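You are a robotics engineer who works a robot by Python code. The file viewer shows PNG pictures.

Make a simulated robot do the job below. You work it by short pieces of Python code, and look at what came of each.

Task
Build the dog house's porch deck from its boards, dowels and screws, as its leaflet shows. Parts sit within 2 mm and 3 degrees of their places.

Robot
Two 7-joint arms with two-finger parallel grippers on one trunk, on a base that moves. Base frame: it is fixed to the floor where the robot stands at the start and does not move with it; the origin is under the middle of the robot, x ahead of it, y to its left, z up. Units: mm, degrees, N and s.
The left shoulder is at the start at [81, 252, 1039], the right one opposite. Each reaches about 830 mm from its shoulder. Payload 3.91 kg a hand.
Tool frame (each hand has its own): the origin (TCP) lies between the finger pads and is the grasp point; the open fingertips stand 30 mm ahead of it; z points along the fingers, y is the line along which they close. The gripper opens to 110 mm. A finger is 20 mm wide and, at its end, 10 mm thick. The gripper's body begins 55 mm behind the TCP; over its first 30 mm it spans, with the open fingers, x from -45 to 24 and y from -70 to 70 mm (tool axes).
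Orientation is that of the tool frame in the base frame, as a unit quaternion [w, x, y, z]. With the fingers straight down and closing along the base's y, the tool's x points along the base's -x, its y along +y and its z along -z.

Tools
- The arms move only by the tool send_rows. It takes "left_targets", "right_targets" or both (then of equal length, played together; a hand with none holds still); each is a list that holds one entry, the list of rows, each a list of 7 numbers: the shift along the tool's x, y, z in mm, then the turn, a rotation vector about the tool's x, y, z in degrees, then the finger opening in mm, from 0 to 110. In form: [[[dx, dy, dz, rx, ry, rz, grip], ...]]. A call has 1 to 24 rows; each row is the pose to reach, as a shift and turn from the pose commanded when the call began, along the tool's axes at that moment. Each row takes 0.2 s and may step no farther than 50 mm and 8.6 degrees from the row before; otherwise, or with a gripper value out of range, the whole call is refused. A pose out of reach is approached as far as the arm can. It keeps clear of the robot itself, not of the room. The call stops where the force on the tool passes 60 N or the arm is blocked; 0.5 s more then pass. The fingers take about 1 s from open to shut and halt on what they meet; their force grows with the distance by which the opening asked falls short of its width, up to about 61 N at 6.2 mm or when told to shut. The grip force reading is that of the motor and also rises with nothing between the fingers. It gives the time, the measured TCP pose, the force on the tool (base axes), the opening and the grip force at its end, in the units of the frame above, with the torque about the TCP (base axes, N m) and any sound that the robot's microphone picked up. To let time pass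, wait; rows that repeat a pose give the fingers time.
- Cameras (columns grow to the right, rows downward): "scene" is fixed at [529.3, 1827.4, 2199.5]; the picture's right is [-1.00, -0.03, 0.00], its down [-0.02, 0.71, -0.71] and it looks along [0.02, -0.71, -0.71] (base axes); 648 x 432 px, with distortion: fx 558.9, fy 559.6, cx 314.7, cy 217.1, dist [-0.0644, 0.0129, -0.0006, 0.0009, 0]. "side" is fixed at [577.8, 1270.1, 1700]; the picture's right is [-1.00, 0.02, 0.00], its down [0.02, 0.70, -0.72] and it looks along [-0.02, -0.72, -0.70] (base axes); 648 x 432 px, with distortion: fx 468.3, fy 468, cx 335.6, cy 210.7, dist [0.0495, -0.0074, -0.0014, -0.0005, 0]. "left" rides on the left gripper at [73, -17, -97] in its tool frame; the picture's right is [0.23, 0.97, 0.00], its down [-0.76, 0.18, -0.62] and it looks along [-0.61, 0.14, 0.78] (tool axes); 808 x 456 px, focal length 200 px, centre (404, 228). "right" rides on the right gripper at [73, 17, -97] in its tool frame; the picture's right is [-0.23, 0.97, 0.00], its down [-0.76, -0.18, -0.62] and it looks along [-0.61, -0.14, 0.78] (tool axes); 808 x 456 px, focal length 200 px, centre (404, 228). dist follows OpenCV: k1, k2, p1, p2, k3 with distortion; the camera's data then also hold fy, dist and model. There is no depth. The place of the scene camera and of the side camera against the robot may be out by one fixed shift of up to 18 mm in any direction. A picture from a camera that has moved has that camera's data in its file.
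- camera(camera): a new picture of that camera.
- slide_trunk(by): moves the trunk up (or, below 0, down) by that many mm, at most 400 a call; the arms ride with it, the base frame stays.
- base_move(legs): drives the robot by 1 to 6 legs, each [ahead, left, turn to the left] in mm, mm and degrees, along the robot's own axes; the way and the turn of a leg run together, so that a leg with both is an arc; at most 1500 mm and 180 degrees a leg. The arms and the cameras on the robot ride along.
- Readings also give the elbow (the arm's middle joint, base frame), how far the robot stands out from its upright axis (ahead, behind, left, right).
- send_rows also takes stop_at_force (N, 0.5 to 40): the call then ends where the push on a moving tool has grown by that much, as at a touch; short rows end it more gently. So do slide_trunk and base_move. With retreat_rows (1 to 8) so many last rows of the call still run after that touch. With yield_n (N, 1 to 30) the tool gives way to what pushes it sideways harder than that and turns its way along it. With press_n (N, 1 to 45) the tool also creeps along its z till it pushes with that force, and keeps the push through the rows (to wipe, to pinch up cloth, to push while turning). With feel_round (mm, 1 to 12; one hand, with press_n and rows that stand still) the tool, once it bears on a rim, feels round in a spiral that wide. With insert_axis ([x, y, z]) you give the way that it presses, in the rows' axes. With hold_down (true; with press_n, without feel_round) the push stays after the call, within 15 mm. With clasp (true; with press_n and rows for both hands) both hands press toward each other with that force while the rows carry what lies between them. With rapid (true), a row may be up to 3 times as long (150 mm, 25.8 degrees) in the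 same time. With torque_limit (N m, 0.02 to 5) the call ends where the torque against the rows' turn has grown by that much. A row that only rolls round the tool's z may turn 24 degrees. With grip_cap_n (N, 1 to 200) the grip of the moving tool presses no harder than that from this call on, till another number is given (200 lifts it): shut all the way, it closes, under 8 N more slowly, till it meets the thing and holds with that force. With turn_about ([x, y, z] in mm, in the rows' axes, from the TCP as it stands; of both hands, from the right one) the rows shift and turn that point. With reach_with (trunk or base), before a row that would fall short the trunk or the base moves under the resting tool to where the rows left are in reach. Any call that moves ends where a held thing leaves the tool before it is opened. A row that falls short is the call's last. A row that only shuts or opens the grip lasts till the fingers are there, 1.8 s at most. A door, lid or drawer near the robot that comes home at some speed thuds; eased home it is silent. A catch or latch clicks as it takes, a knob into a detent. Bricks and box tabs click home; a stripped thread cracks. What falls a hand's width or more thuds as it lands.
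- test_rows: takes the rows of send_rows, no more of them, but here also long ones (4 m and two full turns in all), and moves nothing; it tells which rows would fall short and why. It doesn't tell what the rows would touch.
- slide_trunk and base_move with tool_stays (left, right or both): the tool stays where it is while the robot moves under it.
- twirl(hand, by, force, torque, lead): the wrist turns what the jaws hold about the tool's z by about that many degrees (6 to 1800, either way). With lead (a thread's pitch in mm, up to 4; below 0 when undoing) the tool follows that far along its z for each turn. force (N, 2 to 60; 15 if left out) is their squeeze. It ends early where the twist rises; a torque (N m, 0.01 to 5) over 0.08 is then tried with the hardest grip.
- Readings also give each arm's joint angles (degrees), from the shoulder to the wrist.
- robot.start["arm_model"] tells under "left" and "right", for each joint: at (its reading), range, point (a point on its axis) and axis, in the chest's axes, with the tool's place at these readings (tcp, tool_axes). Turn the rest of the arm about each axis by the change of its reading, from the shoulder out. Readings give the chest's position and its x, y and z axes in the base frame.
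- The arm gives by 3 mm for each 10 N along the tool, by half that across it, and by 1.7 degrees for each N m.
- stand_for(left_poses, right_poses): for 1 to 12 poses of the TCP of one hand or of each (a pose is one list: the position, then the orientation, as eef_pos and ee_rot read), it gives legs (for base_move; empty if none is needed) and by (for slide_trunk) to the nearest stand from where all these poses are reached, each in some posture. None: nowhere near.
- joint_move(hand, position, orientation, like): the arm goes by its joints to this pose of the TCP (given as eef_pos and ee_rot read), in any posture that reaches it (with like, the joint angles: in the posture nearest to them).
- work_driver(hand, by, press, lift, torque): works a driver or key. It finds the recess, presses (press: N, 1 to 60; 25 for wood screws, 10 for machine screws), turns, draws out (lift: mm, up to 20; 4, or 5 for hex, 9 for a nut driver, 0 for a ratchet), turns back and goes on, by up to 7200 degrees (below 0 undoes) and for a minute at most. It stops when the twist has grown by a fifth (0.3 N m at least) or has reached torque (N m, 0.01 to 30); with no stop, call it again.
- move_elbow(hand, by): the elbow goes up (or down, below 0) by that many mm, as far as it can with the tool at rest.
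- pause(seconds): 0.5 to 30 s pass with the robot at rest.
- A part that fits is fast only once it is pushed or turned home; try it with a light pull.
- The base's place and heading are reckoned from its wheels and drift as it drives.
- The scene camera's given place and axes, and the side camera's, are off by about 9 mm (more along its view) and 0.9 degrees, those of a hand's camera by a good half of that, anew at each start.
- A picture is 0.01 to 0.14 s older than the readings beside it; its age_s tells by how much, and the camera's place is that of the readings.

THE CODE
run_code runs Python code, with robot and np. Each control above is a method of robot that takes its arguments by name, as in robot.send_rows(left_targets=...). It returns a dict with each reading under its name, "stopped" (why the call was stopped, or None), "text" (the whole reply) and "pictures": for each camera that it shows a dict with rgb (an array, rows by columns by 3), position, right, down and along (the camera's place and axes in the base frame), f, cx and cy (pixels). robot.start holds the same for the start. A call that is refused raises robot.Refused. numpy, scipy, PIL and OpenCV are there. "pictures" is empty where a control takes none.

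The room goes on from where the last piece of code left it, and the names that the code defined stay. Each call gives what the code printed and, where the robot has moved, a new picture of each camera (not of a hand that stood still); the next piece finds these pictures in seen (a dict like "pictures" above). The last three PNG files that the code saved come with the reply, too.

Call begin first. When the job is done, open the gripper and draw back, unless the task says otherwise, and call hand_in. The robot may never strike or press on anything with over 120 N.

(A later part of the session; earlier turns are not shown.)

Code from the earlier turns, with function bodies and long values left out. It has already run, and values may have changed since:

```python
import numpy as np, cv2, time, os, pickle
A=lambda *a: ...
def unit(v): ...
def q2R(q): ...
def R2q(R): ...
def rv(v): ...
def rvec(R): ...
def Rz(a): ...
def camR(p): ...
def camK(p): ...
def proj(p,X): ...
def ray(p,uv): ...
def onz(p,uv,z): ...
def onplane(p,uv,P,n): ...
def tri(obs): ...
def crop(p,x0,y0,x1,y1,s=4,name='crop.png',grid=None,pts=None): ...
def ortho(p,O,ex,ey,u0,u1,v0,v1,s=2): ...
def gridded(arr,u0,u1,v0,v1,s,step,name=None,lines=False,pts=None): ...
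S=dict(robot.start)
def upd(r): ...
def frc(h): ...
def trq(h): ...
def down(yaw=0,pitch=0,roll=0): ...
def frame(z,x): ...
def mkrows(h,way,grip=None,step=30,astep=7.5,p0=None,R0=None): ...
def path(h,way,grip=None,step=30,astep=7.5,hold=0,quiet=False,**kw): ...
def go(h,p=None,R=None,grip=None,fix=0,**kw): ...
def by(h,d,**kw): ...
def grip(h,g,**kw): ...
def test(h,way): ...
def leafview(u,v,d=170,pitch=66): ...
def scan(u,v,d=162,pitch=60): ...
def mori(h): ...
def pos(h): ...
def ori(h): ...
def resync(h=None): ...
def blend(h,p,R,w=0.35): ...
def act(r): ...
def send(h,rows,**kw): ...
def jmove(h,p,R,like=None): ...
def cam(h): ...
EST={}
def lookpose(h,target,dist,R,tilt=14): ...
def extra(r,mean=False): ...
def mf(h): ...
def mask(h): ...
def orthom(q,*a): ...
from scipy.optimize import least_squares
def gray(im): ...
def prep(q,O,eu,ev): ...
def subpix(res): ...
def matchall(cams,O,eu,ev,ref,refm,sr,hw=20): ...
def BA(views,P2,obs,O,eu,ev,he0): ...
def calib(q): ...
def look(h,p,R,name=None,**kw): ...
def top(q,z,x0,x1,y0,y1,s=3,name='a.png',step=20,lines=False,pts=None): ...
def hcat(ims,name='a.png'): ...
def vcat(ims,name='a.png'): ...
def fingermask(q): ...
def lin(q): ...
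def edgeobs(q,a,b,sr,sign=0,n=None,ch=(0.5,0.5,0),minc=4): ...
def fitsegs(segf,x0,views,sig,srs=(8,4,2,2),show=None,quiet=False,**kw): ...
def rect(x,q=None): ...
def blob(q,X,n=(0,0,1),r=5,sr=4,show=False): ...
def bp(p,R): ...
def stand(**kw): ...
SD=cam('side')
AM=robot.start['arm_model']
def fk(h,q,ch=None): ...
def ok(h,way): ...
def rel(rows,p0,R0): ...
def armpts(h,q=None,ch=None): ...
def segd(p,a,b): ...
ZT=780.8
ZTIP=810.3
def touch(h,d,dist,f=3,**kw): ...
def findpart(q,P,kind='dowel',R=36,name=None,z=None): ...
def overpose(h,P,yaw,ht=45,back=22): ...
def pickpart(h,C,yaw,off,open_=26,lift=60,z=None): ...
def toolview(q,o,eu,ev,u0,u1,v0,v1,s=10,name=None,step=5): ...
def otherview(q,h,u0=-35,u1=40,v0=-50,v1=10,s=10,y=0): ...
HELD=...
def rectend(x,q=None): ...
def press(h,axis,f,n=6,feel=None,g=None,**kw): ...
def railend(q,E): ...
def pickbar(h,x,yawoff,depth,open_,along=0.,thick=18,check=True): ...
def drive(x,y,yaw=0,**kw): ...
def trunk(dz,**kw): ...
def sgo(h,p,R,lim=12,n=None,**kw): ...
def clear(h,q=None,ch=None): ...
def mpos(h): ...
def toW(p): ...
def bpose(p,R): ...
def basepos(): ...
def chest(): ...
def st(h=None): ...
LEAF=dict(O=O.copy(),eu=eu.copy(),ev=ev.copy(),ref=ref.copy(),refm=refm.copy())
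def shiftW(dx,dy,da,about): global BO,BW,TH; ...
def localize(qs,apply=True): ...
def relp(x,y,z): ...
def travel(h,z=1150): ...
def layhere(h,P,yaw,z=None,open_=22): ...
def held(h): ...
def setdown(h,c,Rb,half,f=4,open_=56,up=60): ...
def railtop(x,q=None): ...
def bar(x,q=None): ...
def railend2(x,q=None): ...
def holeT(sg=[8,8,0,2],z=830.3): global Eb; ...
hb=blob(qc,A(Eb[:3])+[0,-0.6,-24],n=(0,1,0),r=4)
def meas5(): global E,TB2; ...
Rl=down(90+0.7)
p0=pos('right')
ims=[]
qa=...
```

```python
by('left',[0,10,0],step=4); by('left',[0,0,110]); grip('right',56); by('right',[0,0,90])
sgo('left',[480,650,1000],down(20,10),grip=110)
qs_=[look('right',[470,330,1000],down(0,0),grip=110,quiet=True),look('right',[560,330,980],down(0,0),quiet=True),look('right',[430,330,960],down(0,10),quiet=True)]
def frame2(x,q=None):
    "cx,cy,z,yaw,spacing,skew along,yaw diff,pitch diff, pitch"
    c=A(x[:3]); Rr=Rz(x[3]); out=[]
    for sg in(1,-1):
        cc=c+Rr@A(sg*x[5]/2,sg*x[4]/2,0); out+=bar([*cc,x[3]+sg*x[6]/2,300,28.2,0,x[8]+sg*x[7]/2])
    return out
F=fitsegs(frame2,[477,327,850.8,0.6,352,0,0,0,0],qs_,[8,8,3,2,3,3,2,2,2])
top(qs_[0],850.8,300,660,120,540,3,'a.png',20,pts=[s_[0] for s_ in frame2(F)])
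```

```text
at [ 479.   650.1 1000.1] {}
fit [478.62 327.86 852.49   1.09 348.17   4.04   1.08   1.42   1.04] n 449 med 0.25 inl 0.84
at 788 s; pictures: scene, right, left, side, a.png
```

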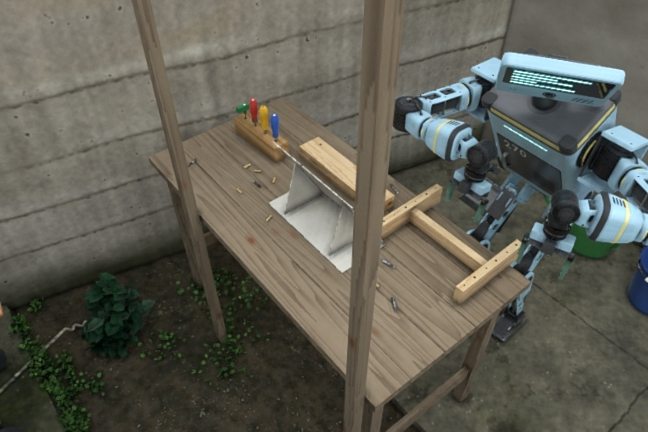

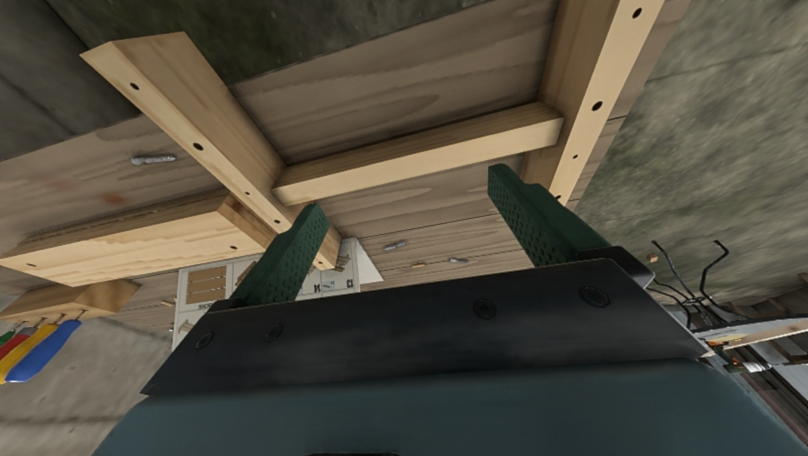

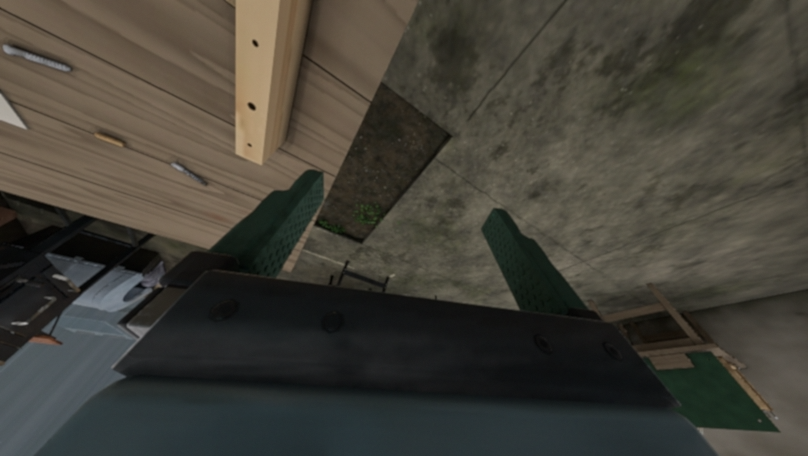

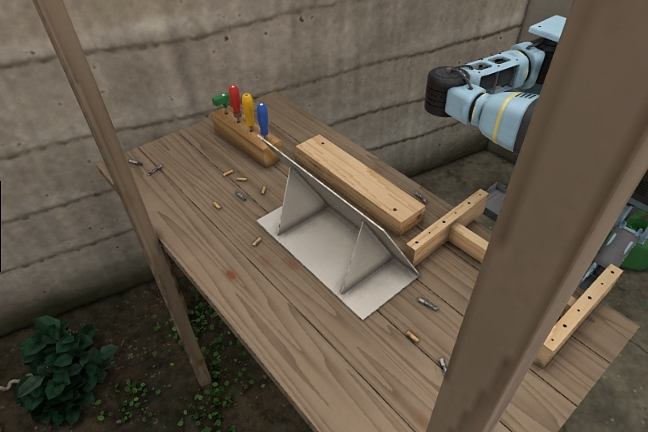

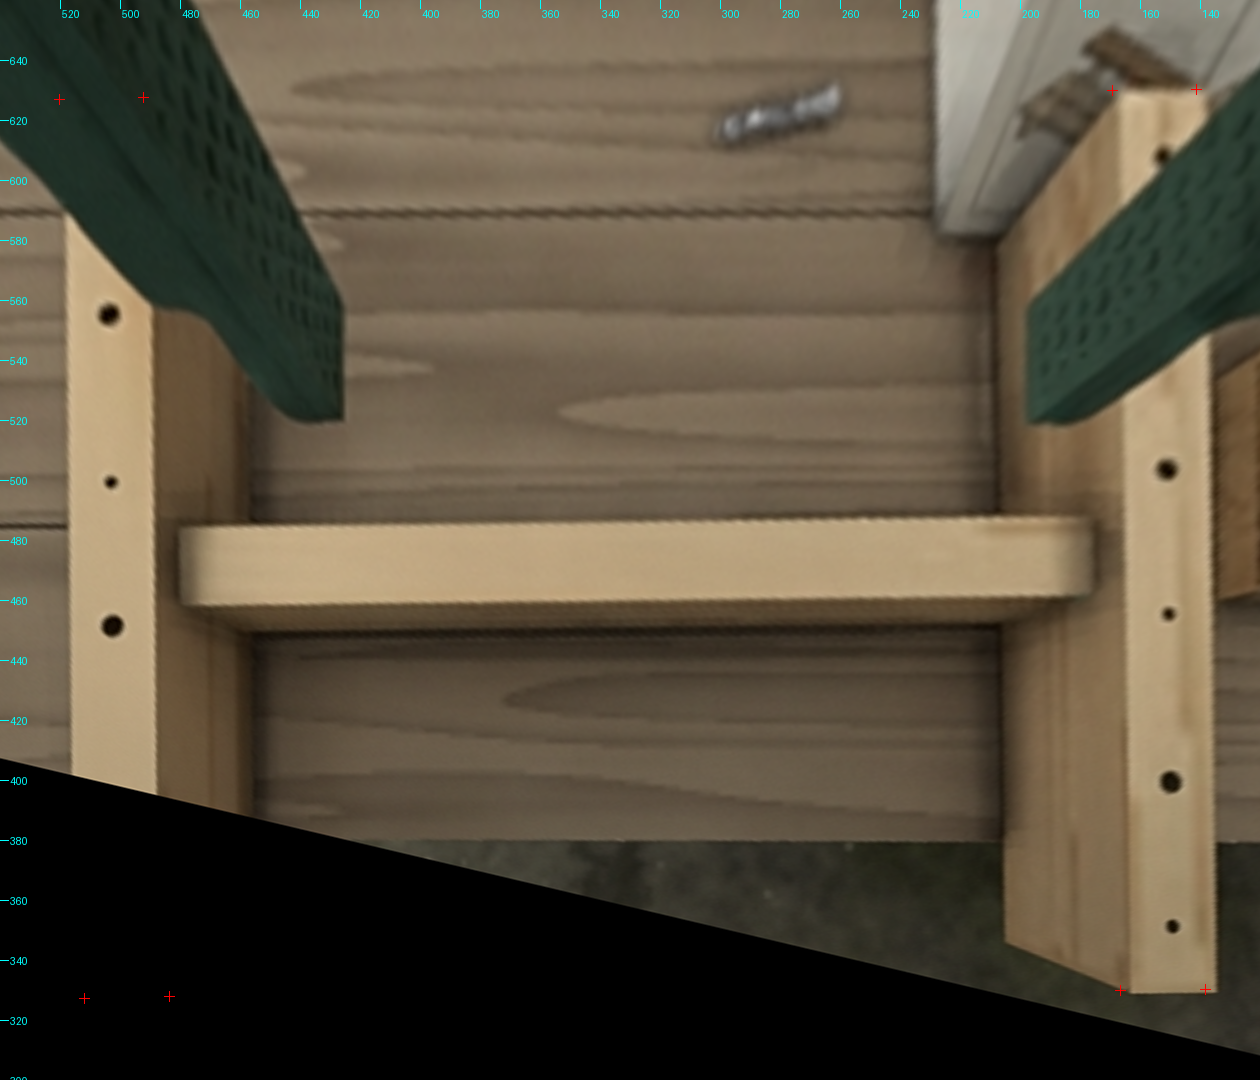

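```python
ZB=850.8
# holes in frame axes: (along x, across y, kind); right bearer is y=-176
HOLES={}
for k,cx in enumerate((104,0,-104)):
    HOLES['D%dR'%(k+1)]=(cx+24,-176,4); HOLES['S%dR'%(k+1)]=(cx-24,-176,2.5); HOLES['D%dL'%(k+1)]=(cx-24,176,4); HOLES['S%dL'%(k+1)]=(cx+24,176,2.5)
def fpt(F,a,b,z=None): return A(F[0],F[1],ZB if z is None else z)+Rz(F[2])@A(a,b,0)
def hole(n,z=None): return fpt(FR,HOLES[n][0],HOLES[n][1],z)
def visible(q,X,m=6):
    u,v=proj(q,X)[0]
    if not(m<u<808-m and m<v<456-m): return False
    return bool(fingermask(q)[int(v)-m+2:int(v)+m-1,int(u)-m+2:int(u)+m-1].all())
OPEN={n:ZB for n in HOLES}   # holes that can be seen, with their height
def fitframe(qs,F0,names=None,sr=7,yawsig=2,quiet=False):
    F=A(F0).copy()
    for it in range(2):
        ob=[]
        for q in qs:
            for n in (names or OPEN):
                a,b,r=HOLES[n]; z=OPEN[n]; r=r if z==ZB else 5; X=fpt(F,a,b,z); d=unit(q['position']-X)
                if d[2]<0.55 or np.linalg.norm(q['position']-X)>330 or not visible(q,X): continue
                P,dia,_=blob(q,X,r=r,sr=sr if it==0 else 2.5)
                if abs(dia-2*r)<(1.8 if r<5 else 3): ob.append((n,a,b,P))
        if not ob: print('  no holes seen'); return F
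        r=least_squares(lambda x:np.concatenate([(fpt(x,a,b)-P)[:2] for n,a,b,P in ob]+[[(x[2]-F0[2])/yawsig*0.4]]),F,loss='soft_l1',f_scale=0.5); F=r.x
    if not quiet: print('  frame',F.round(2),' '.join('%s(%.1f,%.1f)'%(n,*e) for (n,_,_,_),e in zip(ob,-r.fun[:-1].reshape(-1,2))))
    return F
for q in qs_: FR=fitframe([q],[477.5,327,0.65])
FR=fitframe(qs_,FR)
RT=[FR[0],FR[1],836.8,FR[2]+90,324,28]
if pickbar('right',RT,-180,38,56,thick=48):
    by('right',[0,0,14],step=4); r=upd(robot.pause(seconds=0.6)); print(mf('right'),trq('right'))
    v,Rv=HELD['right']; R=Rz(90)@Rv.T; p=A(503,400,812.8)-R@v
    go('right',p+[0,0,12],R,step=10,fix=2); touch('right',[0,0,-1],18,7); grip('right',56); by('right',[0,0,80])
```

```text
frame [477.42 326.8    0.66] D2R(0.1,0.0) S2R(-0.0,-0.0) D2L(0.1,0.1) S2L(-0.0,0.0) D3R(-0.0,-0.0) S3R(-0.1,-0.1)
  frame [477.72 327.67   0.66] S1R(-0.3,0.8) D1L(-0.1,-0.9) S1L(-0.4,-0.9) D2R(0.1,0.9) S2R(0.4,1.0) S2L(0.2,-0.9)
code20:74: RuntimeWarning: invalid value encountered in divide
  w=np.clip(((bg-g)/(bg-fg+1e-6)-0.2)/0.5,0,1)*(rr<r+2); c=A((U*w).sum(),(V*w).sum())/w.sum()
numpy/_core/fromnumeric.py:3860: RuntimeWarning: Mean of empty slice.
  return _methods._mean(a, axis=axis, dtype=dtype,
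numpy/_core/_methods.py:144: RuntimeWarning: invalid value encountered in divide
  ret = ret.dtype.type(ret / rcount)
Traceback (most recent call last):
  File "code89", line 28, in <module>
    for q in qs_: FR=fitframe([q],[477.5,327,0.65])
                     ~~~~~~~~^^^^^^^^^^^^^^^^^^^^^^
  File "code89", line 22, in fitframe
    P,dia,_=blob(q,X,r=r,sr=sr if it==0 else 2.5)
            ~~~~^^^^^^^^^^^^^^^^^^^^^^^^^^^^^^^^^
  File "code20", line 73, in blob
    rr=np.hypot(U-c[0],V-c[1]); bg=np.median(g[(rr>r+1.5)&(rr<r+3.5)]); fg=np.percentile(g[rr<r],25)
                                                                           ~~~~~~~~~~~~~^^^^^^^^^^^^
IndexError: index -1 is out of bounds for axis 0 with size 0
at 788 s; pictures: none, as the robot has not moved
```

```python
import warnings; warnings.filterwarnings('ignore')
_blob=blob
def blob(q,X,n=(0,0,1),r=5,sr=4):
    try:
        o=_blob(q,X,n,r,sr)
        if np.isfinite(o[0]).all(): return o
    except Exception: pass
    return A(X),0.,proj(q,X)[0]
FR=fitframe(qs_,FR)
RT=[FR[0],FR[1],836.8,FR[2]+90,324,28]
if pickbar('right',RT,-180,38,56,thick=48):
    by('right',[0,0,14],step=4); r=upd(robot.pause(seconds=0.6)); print(mf('right'),trq('right'))
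    v,Rv=HELD['right']; R=Rz(90)@Rv.T; p=A(503,400,812.8)-R@v
    go('right',p+[0,0,12],R,step=10,fix=2); touch('right',[0,0,-1],18,7); grip('right',56); by('right',[0,0,80])
    qa=look('right',[500,400,1000],down(0),grip=110); FR=fitframe([qa],[503,400,0])
```

```text
frame [477.63 327.41   0.64] D2R(-0.1,-0.6) S2R(-0.2,-0.7) D2L(-0.2,-0.5) S2L(-0.3,-0.6) D3R(-0.2,-0.7) S3R(-0.3,-0.7) S1R(-0.1,1.1) D1L(-0.1,-0.6) S1L(-0.4,-0.6) D2R(0.3,1.2) S2R(0.5,1.2) S2L(0.3,-0.6) S2R(0.2,0.3) D2L(0.1,0.9) S2L(0.3,0.9) D3R(0.1,0.3) S3R(0.0,0.4) S3L(0.0,0.8)
  off by [-5.1 -0.8 -1.4] 0.4
  recheck across 0.3 along -0.0 yaw -0.08
  width 27.4 held [ 0.   0.  15.8]
[ 0.08  0.05 -8.24] [0.01 0.01 0.02]
  touch: force [502.3 399.2 828.5] [ 0.4 -0.  -5.5]
  frame [502.96 397.95   0.09] D2R(0.0,-0.2) S2R(-0.0,-0.1) D2L(-0.0,0.2) S2L(0.0,0.2) D3R(0.0,-0.0) S3R(-0.0,-0.0)
at 808 s; pictures: scene, right, side
```

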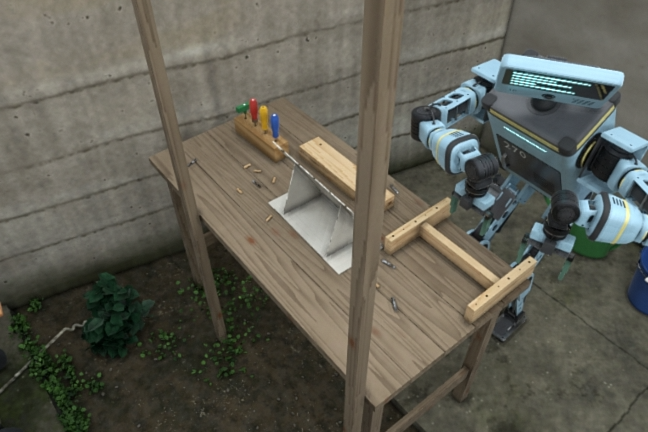

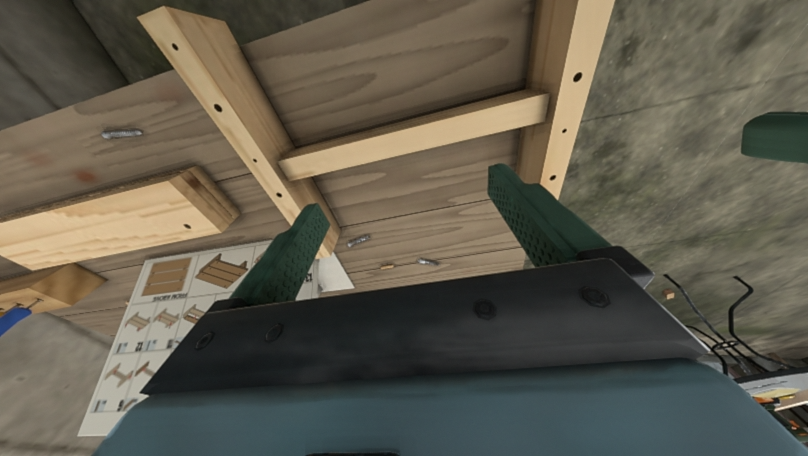

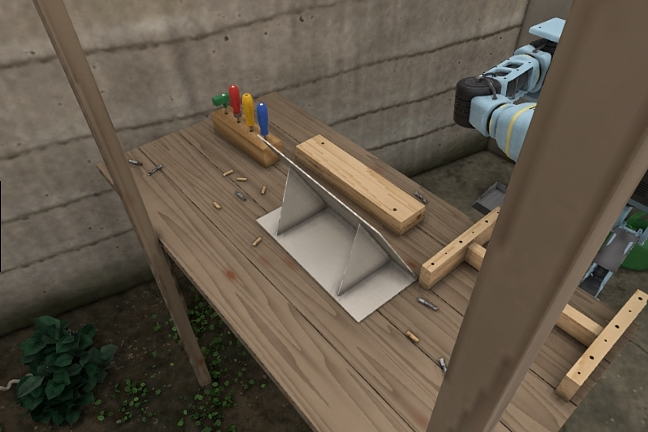

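```python
qa=look('right',[500,120,1050],down(0,30)); qb=look('right',[540,0,1020],down(0,40))
x=localize([qa,qb],apply=False)
SD3=cam('side'); hcat([crop(SD,240,120,440,330,3,None),crop(SD3,240,120,440,330,3,None)])
```

```text
off by [-1.5 -3.   2.7] 0.1
  localize n 186 shift [-4.08 -0.58  1.59 -0.48] med 0.06
at 812 s; pictures: scene, right, side, a.png
```

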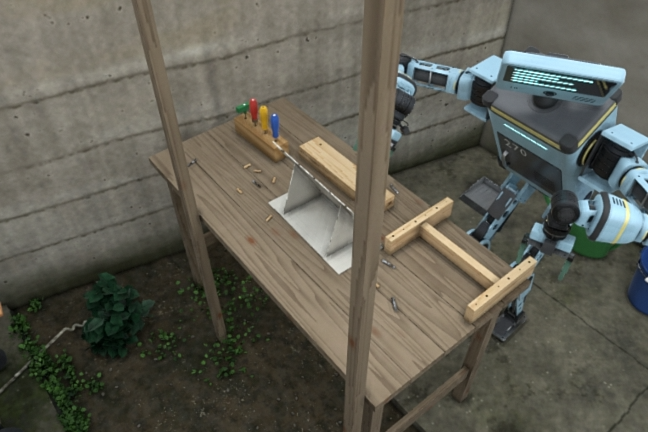

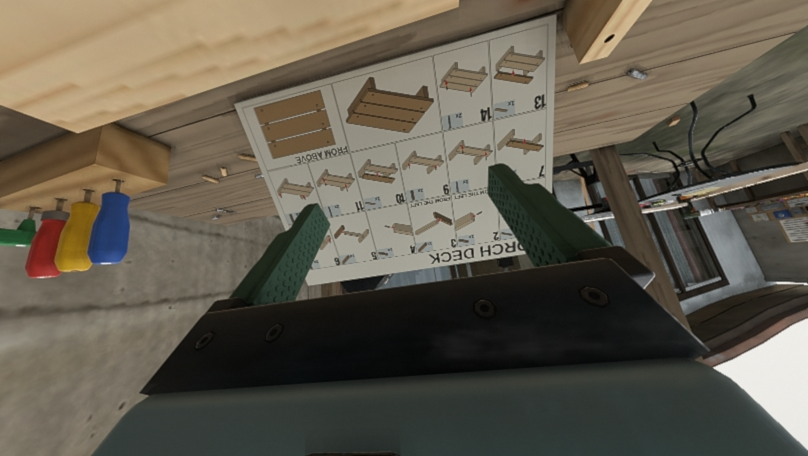

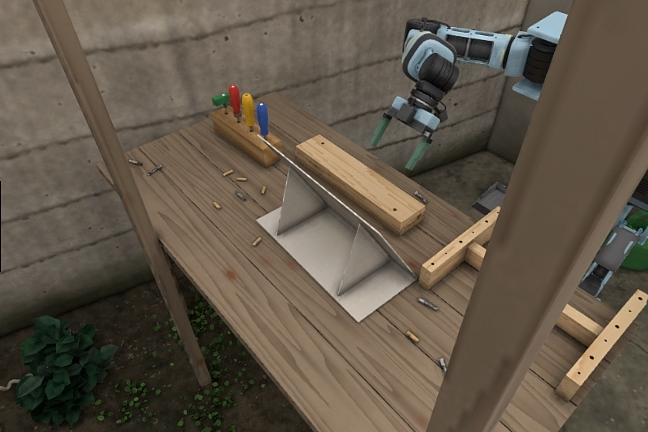

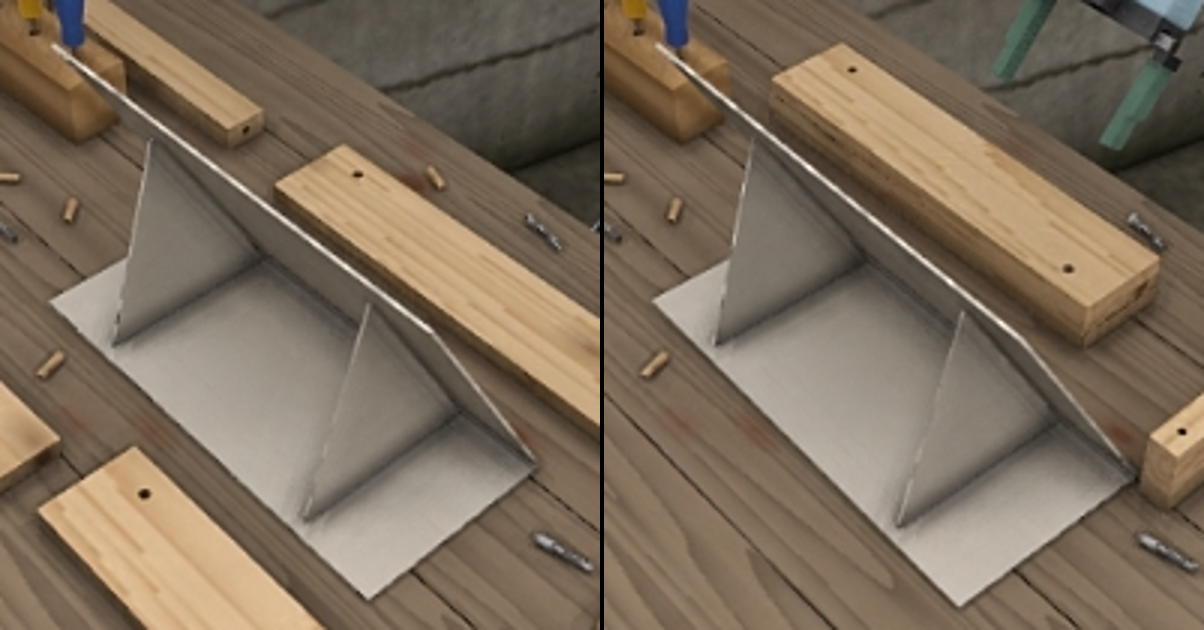

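```python
c0=LEAF['O']+LEAF['eu']*210+LEAF['ev']*150; Rr=Rz(x[2])
LEAF['O']=(LEAF['O']-c0-A(x[0],x[1],0))@Rr+c0; LEAF['eu']=LEAF['eu']@Rr; LEAF['ev']=LEAF['ev']@Rr
LO,Lu,Lv=LEAF['O'].copy(),LEAF['eu'].copy(),LEAF['ev'].copy(); print(LO); localize([qa,qb],apply=False)
def wrapyaw(h,y): return (y+70)%360-70 if h=='left' else (y+290)%360-290
def curyaw(h):
    y=ori(h)[:,1]; return wrapyaw(h,np.degrees(np.arctan2(-y[0],y[1])))
def yawto(h,p,yaw,pitch=0,**kw):
    "go to down(yaw,pitch), turning the way that the wrist allows"
    y0=curyaw(h); y1=wrapyaw(h,yaw); n=int(np.ceil(abs(y1-y0)/100+1e-9)); p0=pos(h)
    for i in range(1,n):
        if not sgo(h,p0+(A(p)-p0)*i/n,down(y0+(y1-y0)*i/n,0)): return False
    return sgo(h,p,down(y1,pitch),**kw)
_sgo=sgo
def sgo(h,p,R,lim=12,n=None,**kw):
    p=A(p); p0,R0=pos(h),ori(h); w=rvec(R0.T@R)
    if not ok(h,[(p,R)]): return False
    n=n or max(1,int(np.ceil(max(np.linalg.norm(p-p0)/90,np.linalg.norm(w)/45)))); last=min(clear(h).values())
    for i in range(1,n+1):
        r=go(h,p0+(p-p0)*i/n,R0@rv(w*i/n),quiet=True,**(kw if i==n else {k:v for k,v in kw.items() if k!='fix'}))
        c=clear(h); m=min(c.values())
        if r['stopped'] or r['err']>12: print('  stopped',extra(r)[:200],c); return False
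        if i<n and m+(m-last)<lim and m<last: print('  too close, halted',pos(h).round(),c); return False
        last=m
    if m<30: print('  near',pos(h).round(),{k:v for k,v in c.items() if v<30})
    return True
class Halt(Exception): pass
def must(x):
    if not x: raise Halt()
def fetch(h,P,kind,ang,ht=45,up=110):
    "ang: rough direction (to the head of a screw); leaves the part in the fingers, head on the camera's side"
    yaw=wrapyaw(h,ang+180); p,R=overpose(h,A(P[0],P[1],ZT),yaw,ht)
    must(yawto(h,p+[0,0,up-30],yaw,grip=44)); must(sgo(h,p,R,fix=1)); q=cam(h)
    C,d,img=findpart(q,P,kind); a=np.degrees(np.arctan2(d[1],d[0]))
    if kind=='dowel': a=(a-ang+90)%180-90+ang
    must(abs((a-ang+180)%360-180)<30 and np.hypot(*(C[:2]-A(P)[:2]))<20)
    pickpart(h,C,a+180,0 if kind=='dowel' else -8,lift=up); must(3.5<S[h+'_width']<8.5)
    return img
travel('right',1130); travel('left',1100); drive(190,200,0)
img=fetch('left',(775,298),'dowel',-90); img.save('a.png')
```

```text
[644.3  197.46 788.37]
  localize n 186 shift [ 0.   -0.01  0.01 -0.49] med 0.06
  base [194.9 196.7  -0.9] None
  dowel at [769.4 298.  784.8] dir 92.1 score 0.65
  touch: force [770.9 298.9 810.4] [0.6 0.5 0.4]
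  width 5.9 gf 61.3 [-0.3  0.5  0.4]
  lifted width 5.9
at 834 s; pictures: scene, right, left, side, a.png
```

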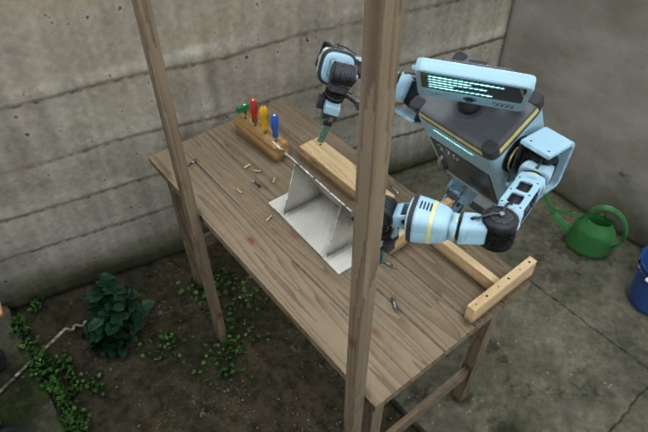

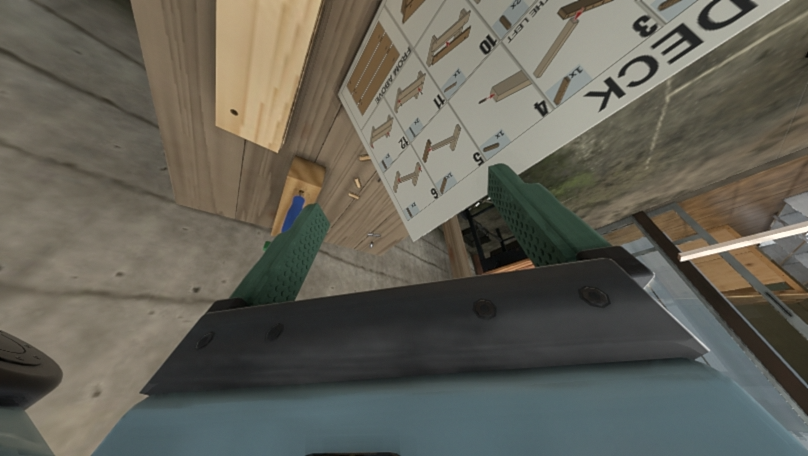

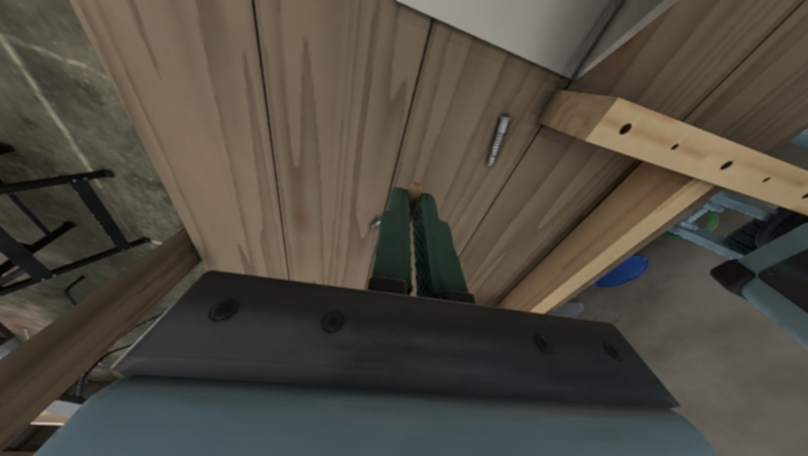

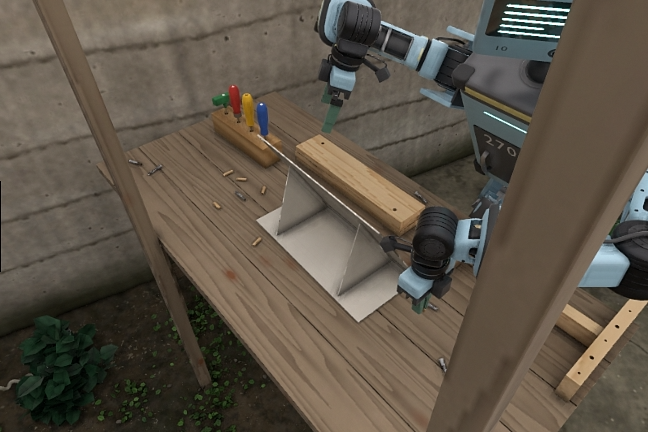

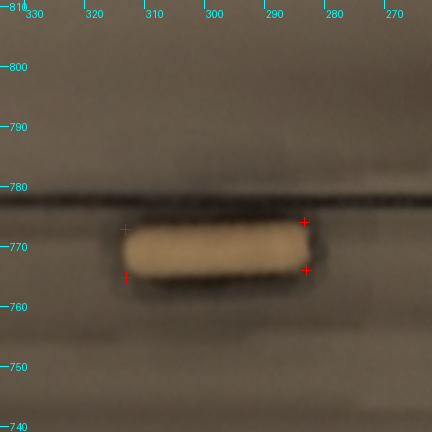

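```python
def loc(h='right'):
    r=localize([cam(h)])
    return r
must(sgo('left',[700,400,1000],down(60))); drive(-10,220,0); loc('right')
must(sgo('left',[450,250,930],down(10))); must(sgo('left',[424,90,900],down(0)))
layhere('left',(424,90),0); by('left',[0,0,70]); must(sgo('left',[450,480,1000],down(10,10)))
THE=30
def tiltpose(P,yaw,ahead,up=0):
    "fingers leaning THE; P lies 'ahead' mm in front of the TCP; the low corner 'up' mm over the table"
    t=np.radians(THE); p=A(P[0],P[1],0)-Rz(yaw)@A(ahead,0,0); p[2]=ZTIP-30+30*np.cos(t)+10*np.sin(t)+up
    return p,down(yaw,THE)
must(yawto('right',[440,60,930],0,grip=36))
p,R=overpose('right',A(424,90,ZT),0,60); must(sgo('right',p,R,fix=1)); q=cam('right'); C,d,img=findpart(q,(424,90),name='a.png'); st('right')
```

```text
base [ -6.3 222.7   0.6] None
  localize n 96 shift [-1.1  -3.66 -0.   -0.05] med 0.04
  touch: force [422.7  89.8 809.8] [-0.6  0.2 -0.4]
  dowel at [421.9  89.1 784.8] dir -180.0 score 0.64
R p [468.5  81.4 871.9] z [-0.002  0.001 -1.   ] y [0.003 1.    0.001] w 36.4 F [-1.1 -0.8  0.5] T [ 0.01  0.02 -0.03] j [ 119   35  -98  108  -92   82 -107] elb [ 353. -199. 1107.]
at 862 s; pictures: scene, right, left, side, a.png
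```

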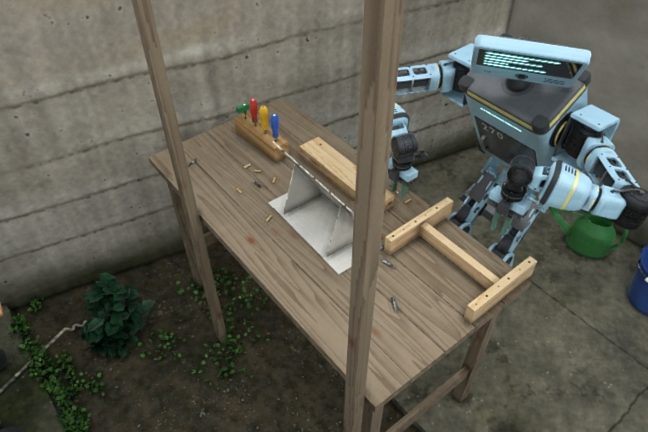

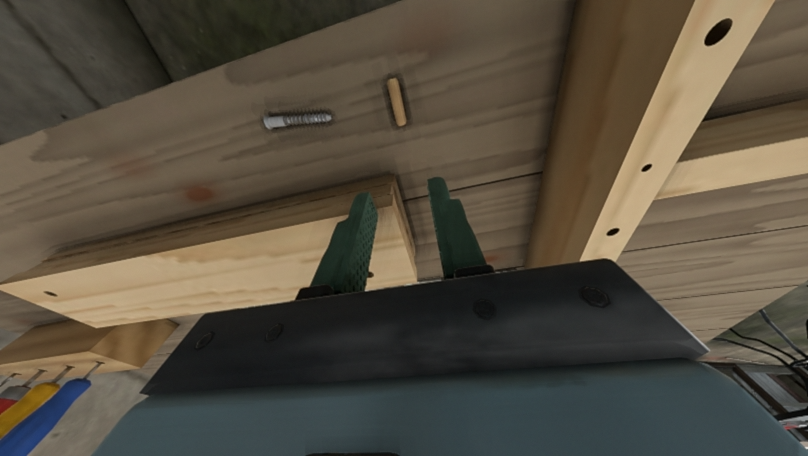

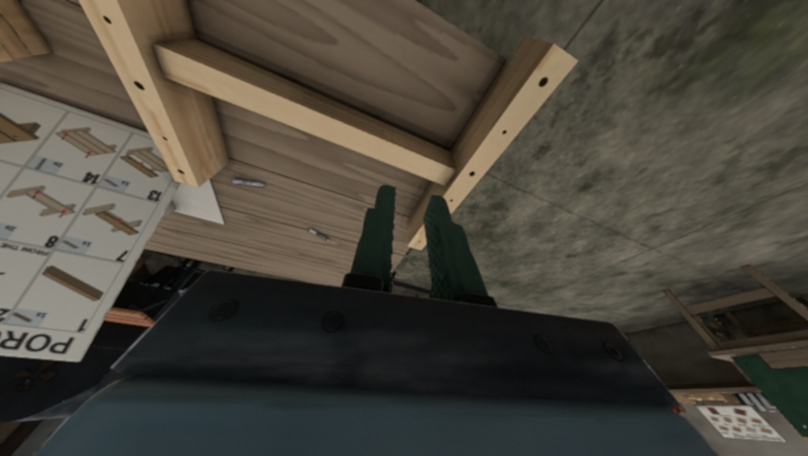

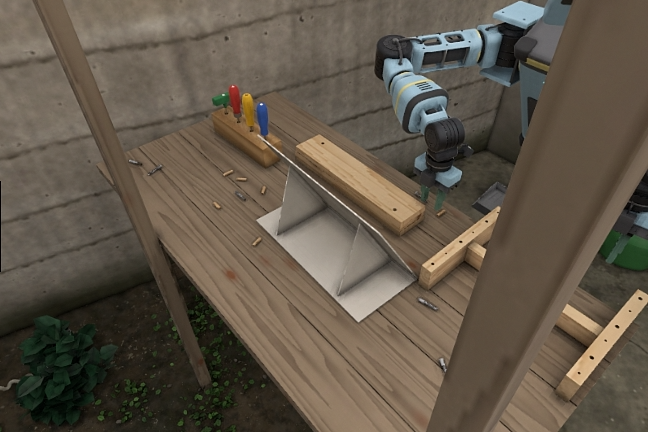

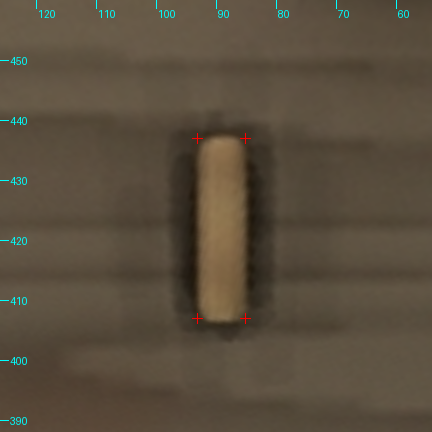

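```python
def tiltpick(h,C,yaw,ahead):
    p,R=tiltpose(C,yaw,ahead)
    must(sgo(h,p+[0,0,30],R,grip=24,fix=1)); go(h,p+[0,0,5],R,step=6,fix=2,quiet=True)
    r=touch(h,[0,0,-1],10,1.5); must(r['stopped'])
    q=cam(h); p0=pos(h); d=Rz(yaw)@A(1,0,0); print('  ahead',((C-p0)@d).round(1),'side',(np.cross(d,C-p0)[2]).round(1),'dz',(p0[2]-p[2]).round(1))
    grip(h,0); w=S[h+'_width']; by(h,[0,0,50],step=10,quiet=True); print('  width',w,S[h+'_width']); must(3.5<S[h+'_width']<8.5)
    return q
q0=tiltpick('right',C,0,17.5)
RI=down(-180,-60)
must(sgo('right',[470,120,930],down(-80,0))); must(sgo('right',[520,170,930],down(-170,-30))); must(sgo('right',[560,224,915],RI,fix=1)); st('right'); print(clear('right'))
must(sgo('left',[620,400,930],down(0,0),grip=110,fix=1)); ql=cam('left'); qr=cam('right')
def sideview(q,h,u0=-45,u1=25,v0=-55,v1=15,s=9):
    "the vertical plane through the tool's axis: columns along the level heading, rows up; origin at the TCP"
    p,R=EST[h]; e=unit(np.cross(R[:,1],[0,0,1])); e=e*np.sign(e@R[:,2]); return gridded(ortho(q,p,e,[0,0,1],u0,u1,v0,v1,s),u0,u1,v0,v1,s,5,None,True)
hcat([sideview(ql,'right',-10,55),crop(qr,360,170,450,270,6,None)])
```

```text
touch: force [404.3  90.2 810.4] [-0.4  0.1  1. ]
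  ahead 17.3 side -0.5 dz -0.4
  width 5.8 5.8
R p [559.9 223.9 914.6] z [ 0.865 -0.    -0.501] y [ 0.    -1.     0.001] w 5.8 F [-0.3  0.3  0.3] T [-0.03 -0.02  0.  ] j [ 110   14  -98  106 -161   90   98] elb [ 383.  -82. 1053.]
{'wall': 611, 'leaf': 179, 'drv': 352, 'post': 590, 'tab': 125}
at 884 s; pictures: scene, right, left, side, a.png
```

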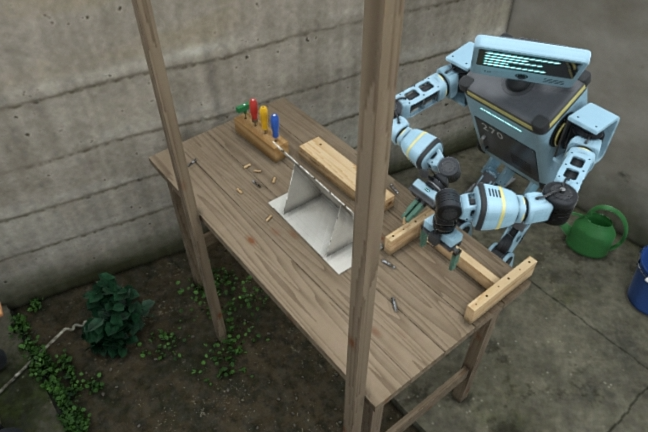

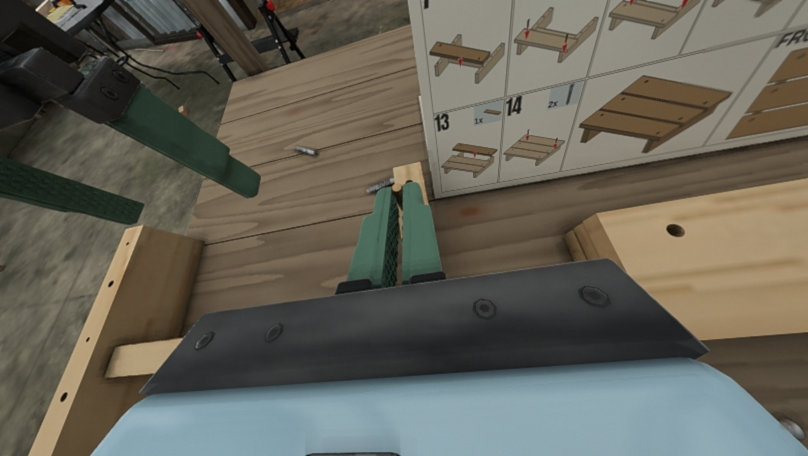

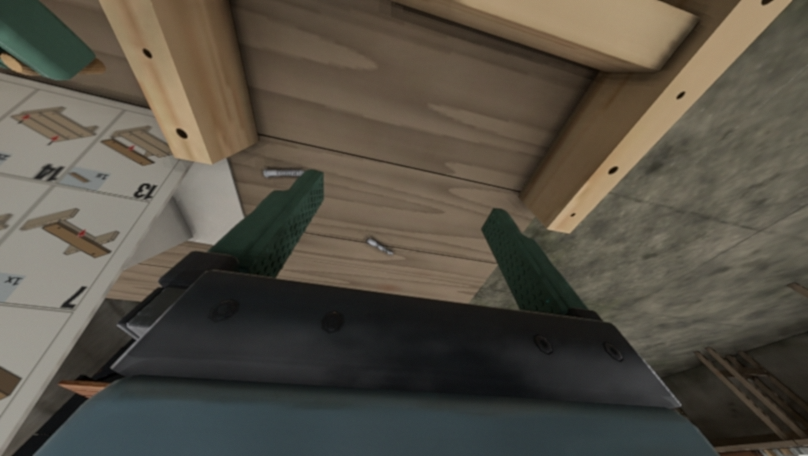

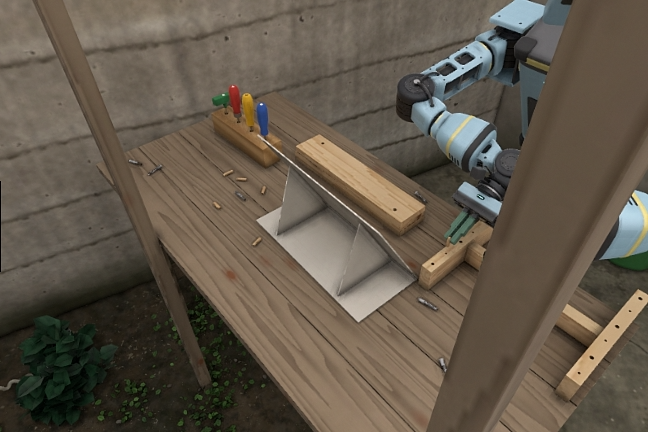

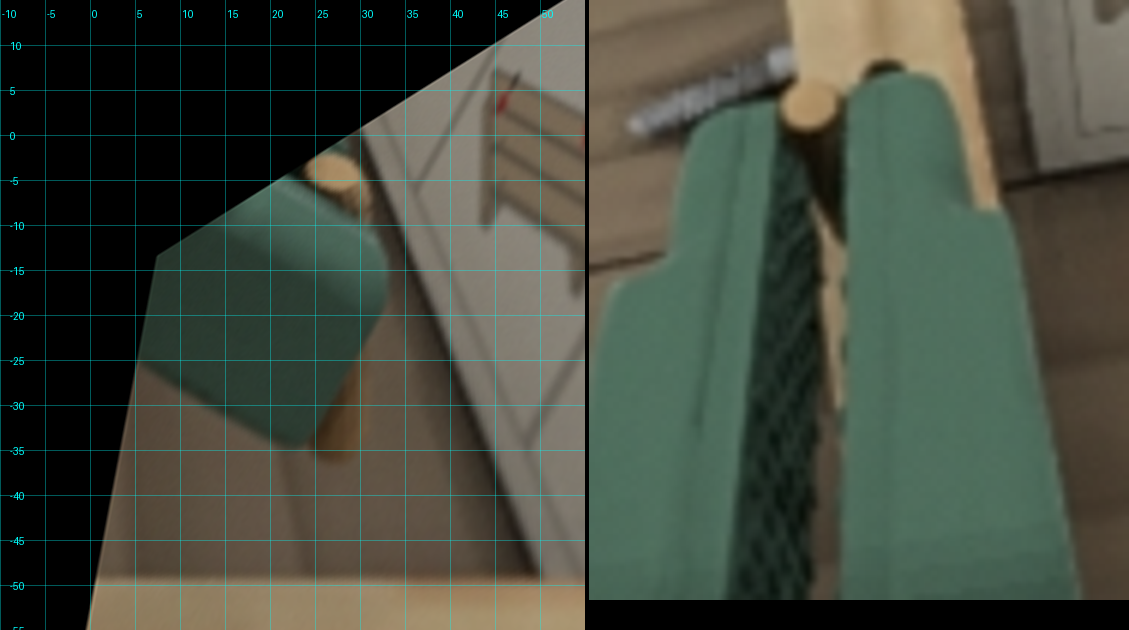

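```python
def RIns(head): return down(head-180,-(90-THE))
def tipvec(ahead,below,side=0.):
    "tool-frame vector of a point given in the insertion posture"
    return RIns(0).T@A(ahead,side,-below)
def topface(q,guess):
    "bright end of the held dowel, in the plane 'below' mm under the TCP"
    R=q['tR']; up=R@RIns(0).T@A(0,0,1); X=q['tp']+R@tipvec(*guess); qq=dict(q); qq['rgb']=255-q['rgb'][...,[0,0,0]]
    P,dia,_=blob(qq,X,n=up,r=3.3,sr=3); v=RIns(0)@R.T@(P-q['tp']); return v,dia
print(topface(qr,(27,3)))
must(sgo('left',[600,480,1000],down(10,10)))
HEAD=25; R=RIns(HEAD); TIP=tipvec(27,33)
Hh=hole('D1R'); sidev=Rz(HEAD)@A(0,1,0)
must(sgo('right',Hh+[0,0,10]+sidev*-0-Rz(HEAD)@A(38,0,0)-R@TIP,R,fix=1)); q=cam('right'); st('right')
hb=blob(q,Hh,r=4,sr=6); print(Hh,hb); print(topface(q,(27,3)))
crop(q,300,90,520,280,5,'a.png',pts=proj(q,[hb[0],q['tp']+q['tR']@TIP,q['tp']+q['tR']@tipvec(27,3)]))
```

```text
(array([31.38, -2.41, -3.  ]), np.float32(9.072238))
  NOT OK: right hand would fall short: row 1 (row 1: joint 5 at its end (1 is at the shoulder); short by 5.0 mm and 3.0 degrees; another posture of the arm reaches the last pose; with reach_with the robot looks for a place from which the rows are in reach)
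Traceback (most recent call last):
  File "code95", line 14, in <module>
    must(sgo('right',Hh+[0,0,10]+sidev*-0-Rz(HEAD)@A(38,0,0)-R@TIP,R,fix=1)); q=cam('right'); st('right')
    ~~~~^^^^^^^^^^^^^^^^^^^^^^^^^^^^^^^^^^^^^^^^^^^^^^^^^^^^^^^^^^^^^^^^^^^^
  File "code92", line 29, in must
    if not x: raise Halt()
              ^^^^^^^^^^^^
Halt
at 885 s; pictures: scene, left, side
```

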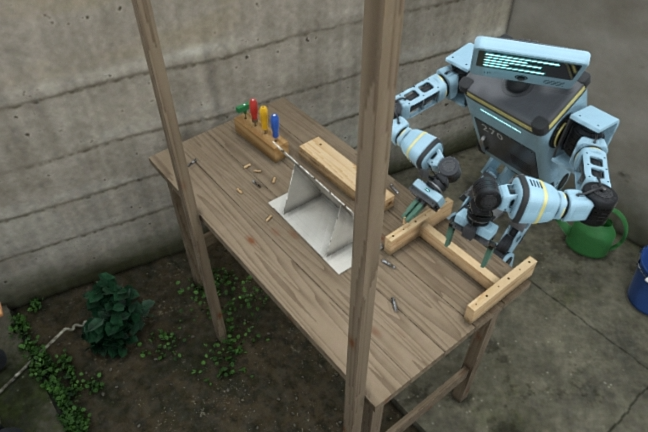

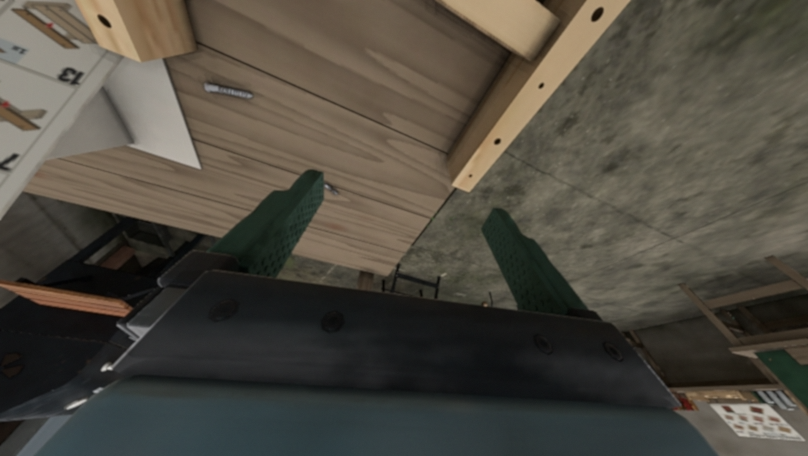

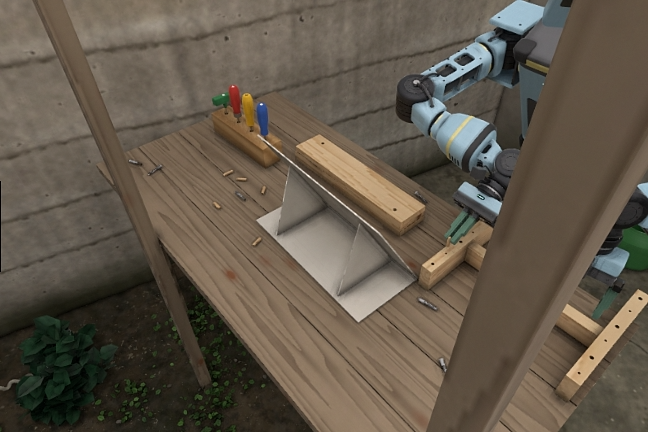

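```python
RNG=A(AM['right']['range'])
def ik(h,p,R,ez=None,q0=None,ch=None):
    q0=A(S[h+'_joint angles'] if q0 is None else q0); ch=ch or chest()
    def res(q):
        P,Rq,pts,_=fk(h,q,ch); return np.concatenate([P-p,rvec(R.T@Rq)*3,[(pts[3][2]-ez)*0.1] if ez is not None else [],(q-q0)*0.002])
    r=least_squares(res,q0,max_nfev=60); return r.x,np.abs(r.fun[:6]).max()
def margin(q): return np.minimum(q-RNG[:,0],RNG[:,1]-q).min()
def chestat(bx,by_):
    c,C=chest(); b=basepos(); return c+A(bx-b[0],by_-b[1],0),C
for nm,bb in(('D1R',(0,220)),('D1R',(0,380)),('D3R',(-100,380))):
  for head in(-20,0,30,60,85):
    R=RIns(head); p=hole(nm)+[0,0,5]-R@TIP; o=[]
    for ez in(1060,980):
        q_,e=ik('right',p,R,ez,[110,25,-80,100,-130,60,98],chestat(*bb)); o.append('%s m%d'%(np.round(q_).astype(int),margin(q_)))
    print(nm,bb,head,*o)
```

```text
D1R (0, 220) -20 [ 112    1 -103   85 -153   96  110] m11 [  96    2  -84   85 -173  101   93] m-9
D1R (0, 220) 0 [ 112   13 -103   98 -160   81  101] m3 [  96   14  -84   98 -172   85   84] m-7
D1R (0, 220) 30 [ 112   28 -102  103 -162   47   80] m2 [  94   28  -80  103 -160   53   59] m3
D1R (0, 220) 60 [111  33 -99  91 -98  16   1] m47 [  92   32  -72   91 -106   33   -8] m52
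D1R (0, 220) 85 [ 111   26  -99   69 -212  -41  103] m-47 [  93   24  -65   69 -247  -55  119] m-83
D1R (0, 380) -20 [ 112   28 -102  106 -160   92  107] m4 [  94   29  -81  106 -172   96   90] m-8
D1R (0, 380) 0 [ 111   40 -102  114 -166   72   95] m-1 [  90   40  -77  114 -171   75   78] m-6
D1R (0, 380) 30 [ 108   53  -98  111 -156   33   65] m7 [  83   50  -66  111 -147   41   41] m17
D1R (0, 380) 60 [108  53 -95  92 -54  24 -51] m51 [ 83  49 -59  92 -80  40 -38] m51
D1R (0, 380) 85 [ 110   42  -96   67 -208  -56   92] m-44 [  89   38  -55   67 -241  -69  107] m-77
D3R (-100, 380) -20 [ 112   30 -107  127 -160  109  118] m4 [  94   32  -89  127 -173  113  100] m-9
D3R (-100, 380) 0 [ 111   43 -108  134 -171   88  103] m-7 [  89   45  -85  134 -176   90   86] m-12
D3R (-100, 380) 30 [ 106   62 -101  133 -170   44   76] m-5 [  73   60  -64  133 -160   48   53] m3
D3R (-100, 380) 60 [103  66 -93 117 -85  18 -22] m26 [ 69  61 -51 117 -94  35 -22] m26
D3R (-100, 380) 85 [ 106   59  -93   98 -219  -44  102] m-54 [  78   55  -55   98 -241  -57  116] m-77
at 885 s; pictures: none, as the robot has not moved
```

```python
must(sgo('left',[520,600,1020],down(10,10)))
must(sgo('right',[540,200,940],down(-150,-25))); must(sgo('right',[560,190,930],down(-122,-35)))
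HEAD=58; R=RIns(HEAD)
must(sgo('right',Hh+[0,0,10]-Rz(HEAD)@A(38,0,0)-R@TIP,R,fix=1)); q=cam('right'); st('right'); print(clear('right'))
hb=blob(q,Hh,r=4,sr=6); print(Hh,hb)
crop(q,300,90,520,280,5,'a.png',pts=proj(q,[hb[0],q['tp']+q['tR']@TIP,q['tp']+q['tR']@tipvec(27,3)]))
```

```text
R p [596.6 166.4 894. ] z [ 0.458  0.733 -0.503] y [ 0.848 -0.53  -0.   ] w 5.8 F [-0.3 -1.2 -0.1] T [-0.01  0.02  0.01] j [  98   39  -82   97 -107   27    0] elb [ 324. -218. 1015.]
{'wall': 489, 'leaf': 75, 'drv': 293, 'post': 573, 'tab': 105}
[631.23 222.15 850.8 ] (array([628.9 , 220.79, 850.8 ]), np.float32(7.0943713), array([401.52, 175.62]))
at 893 s; pictures: scene, right, left, side, a.png
```

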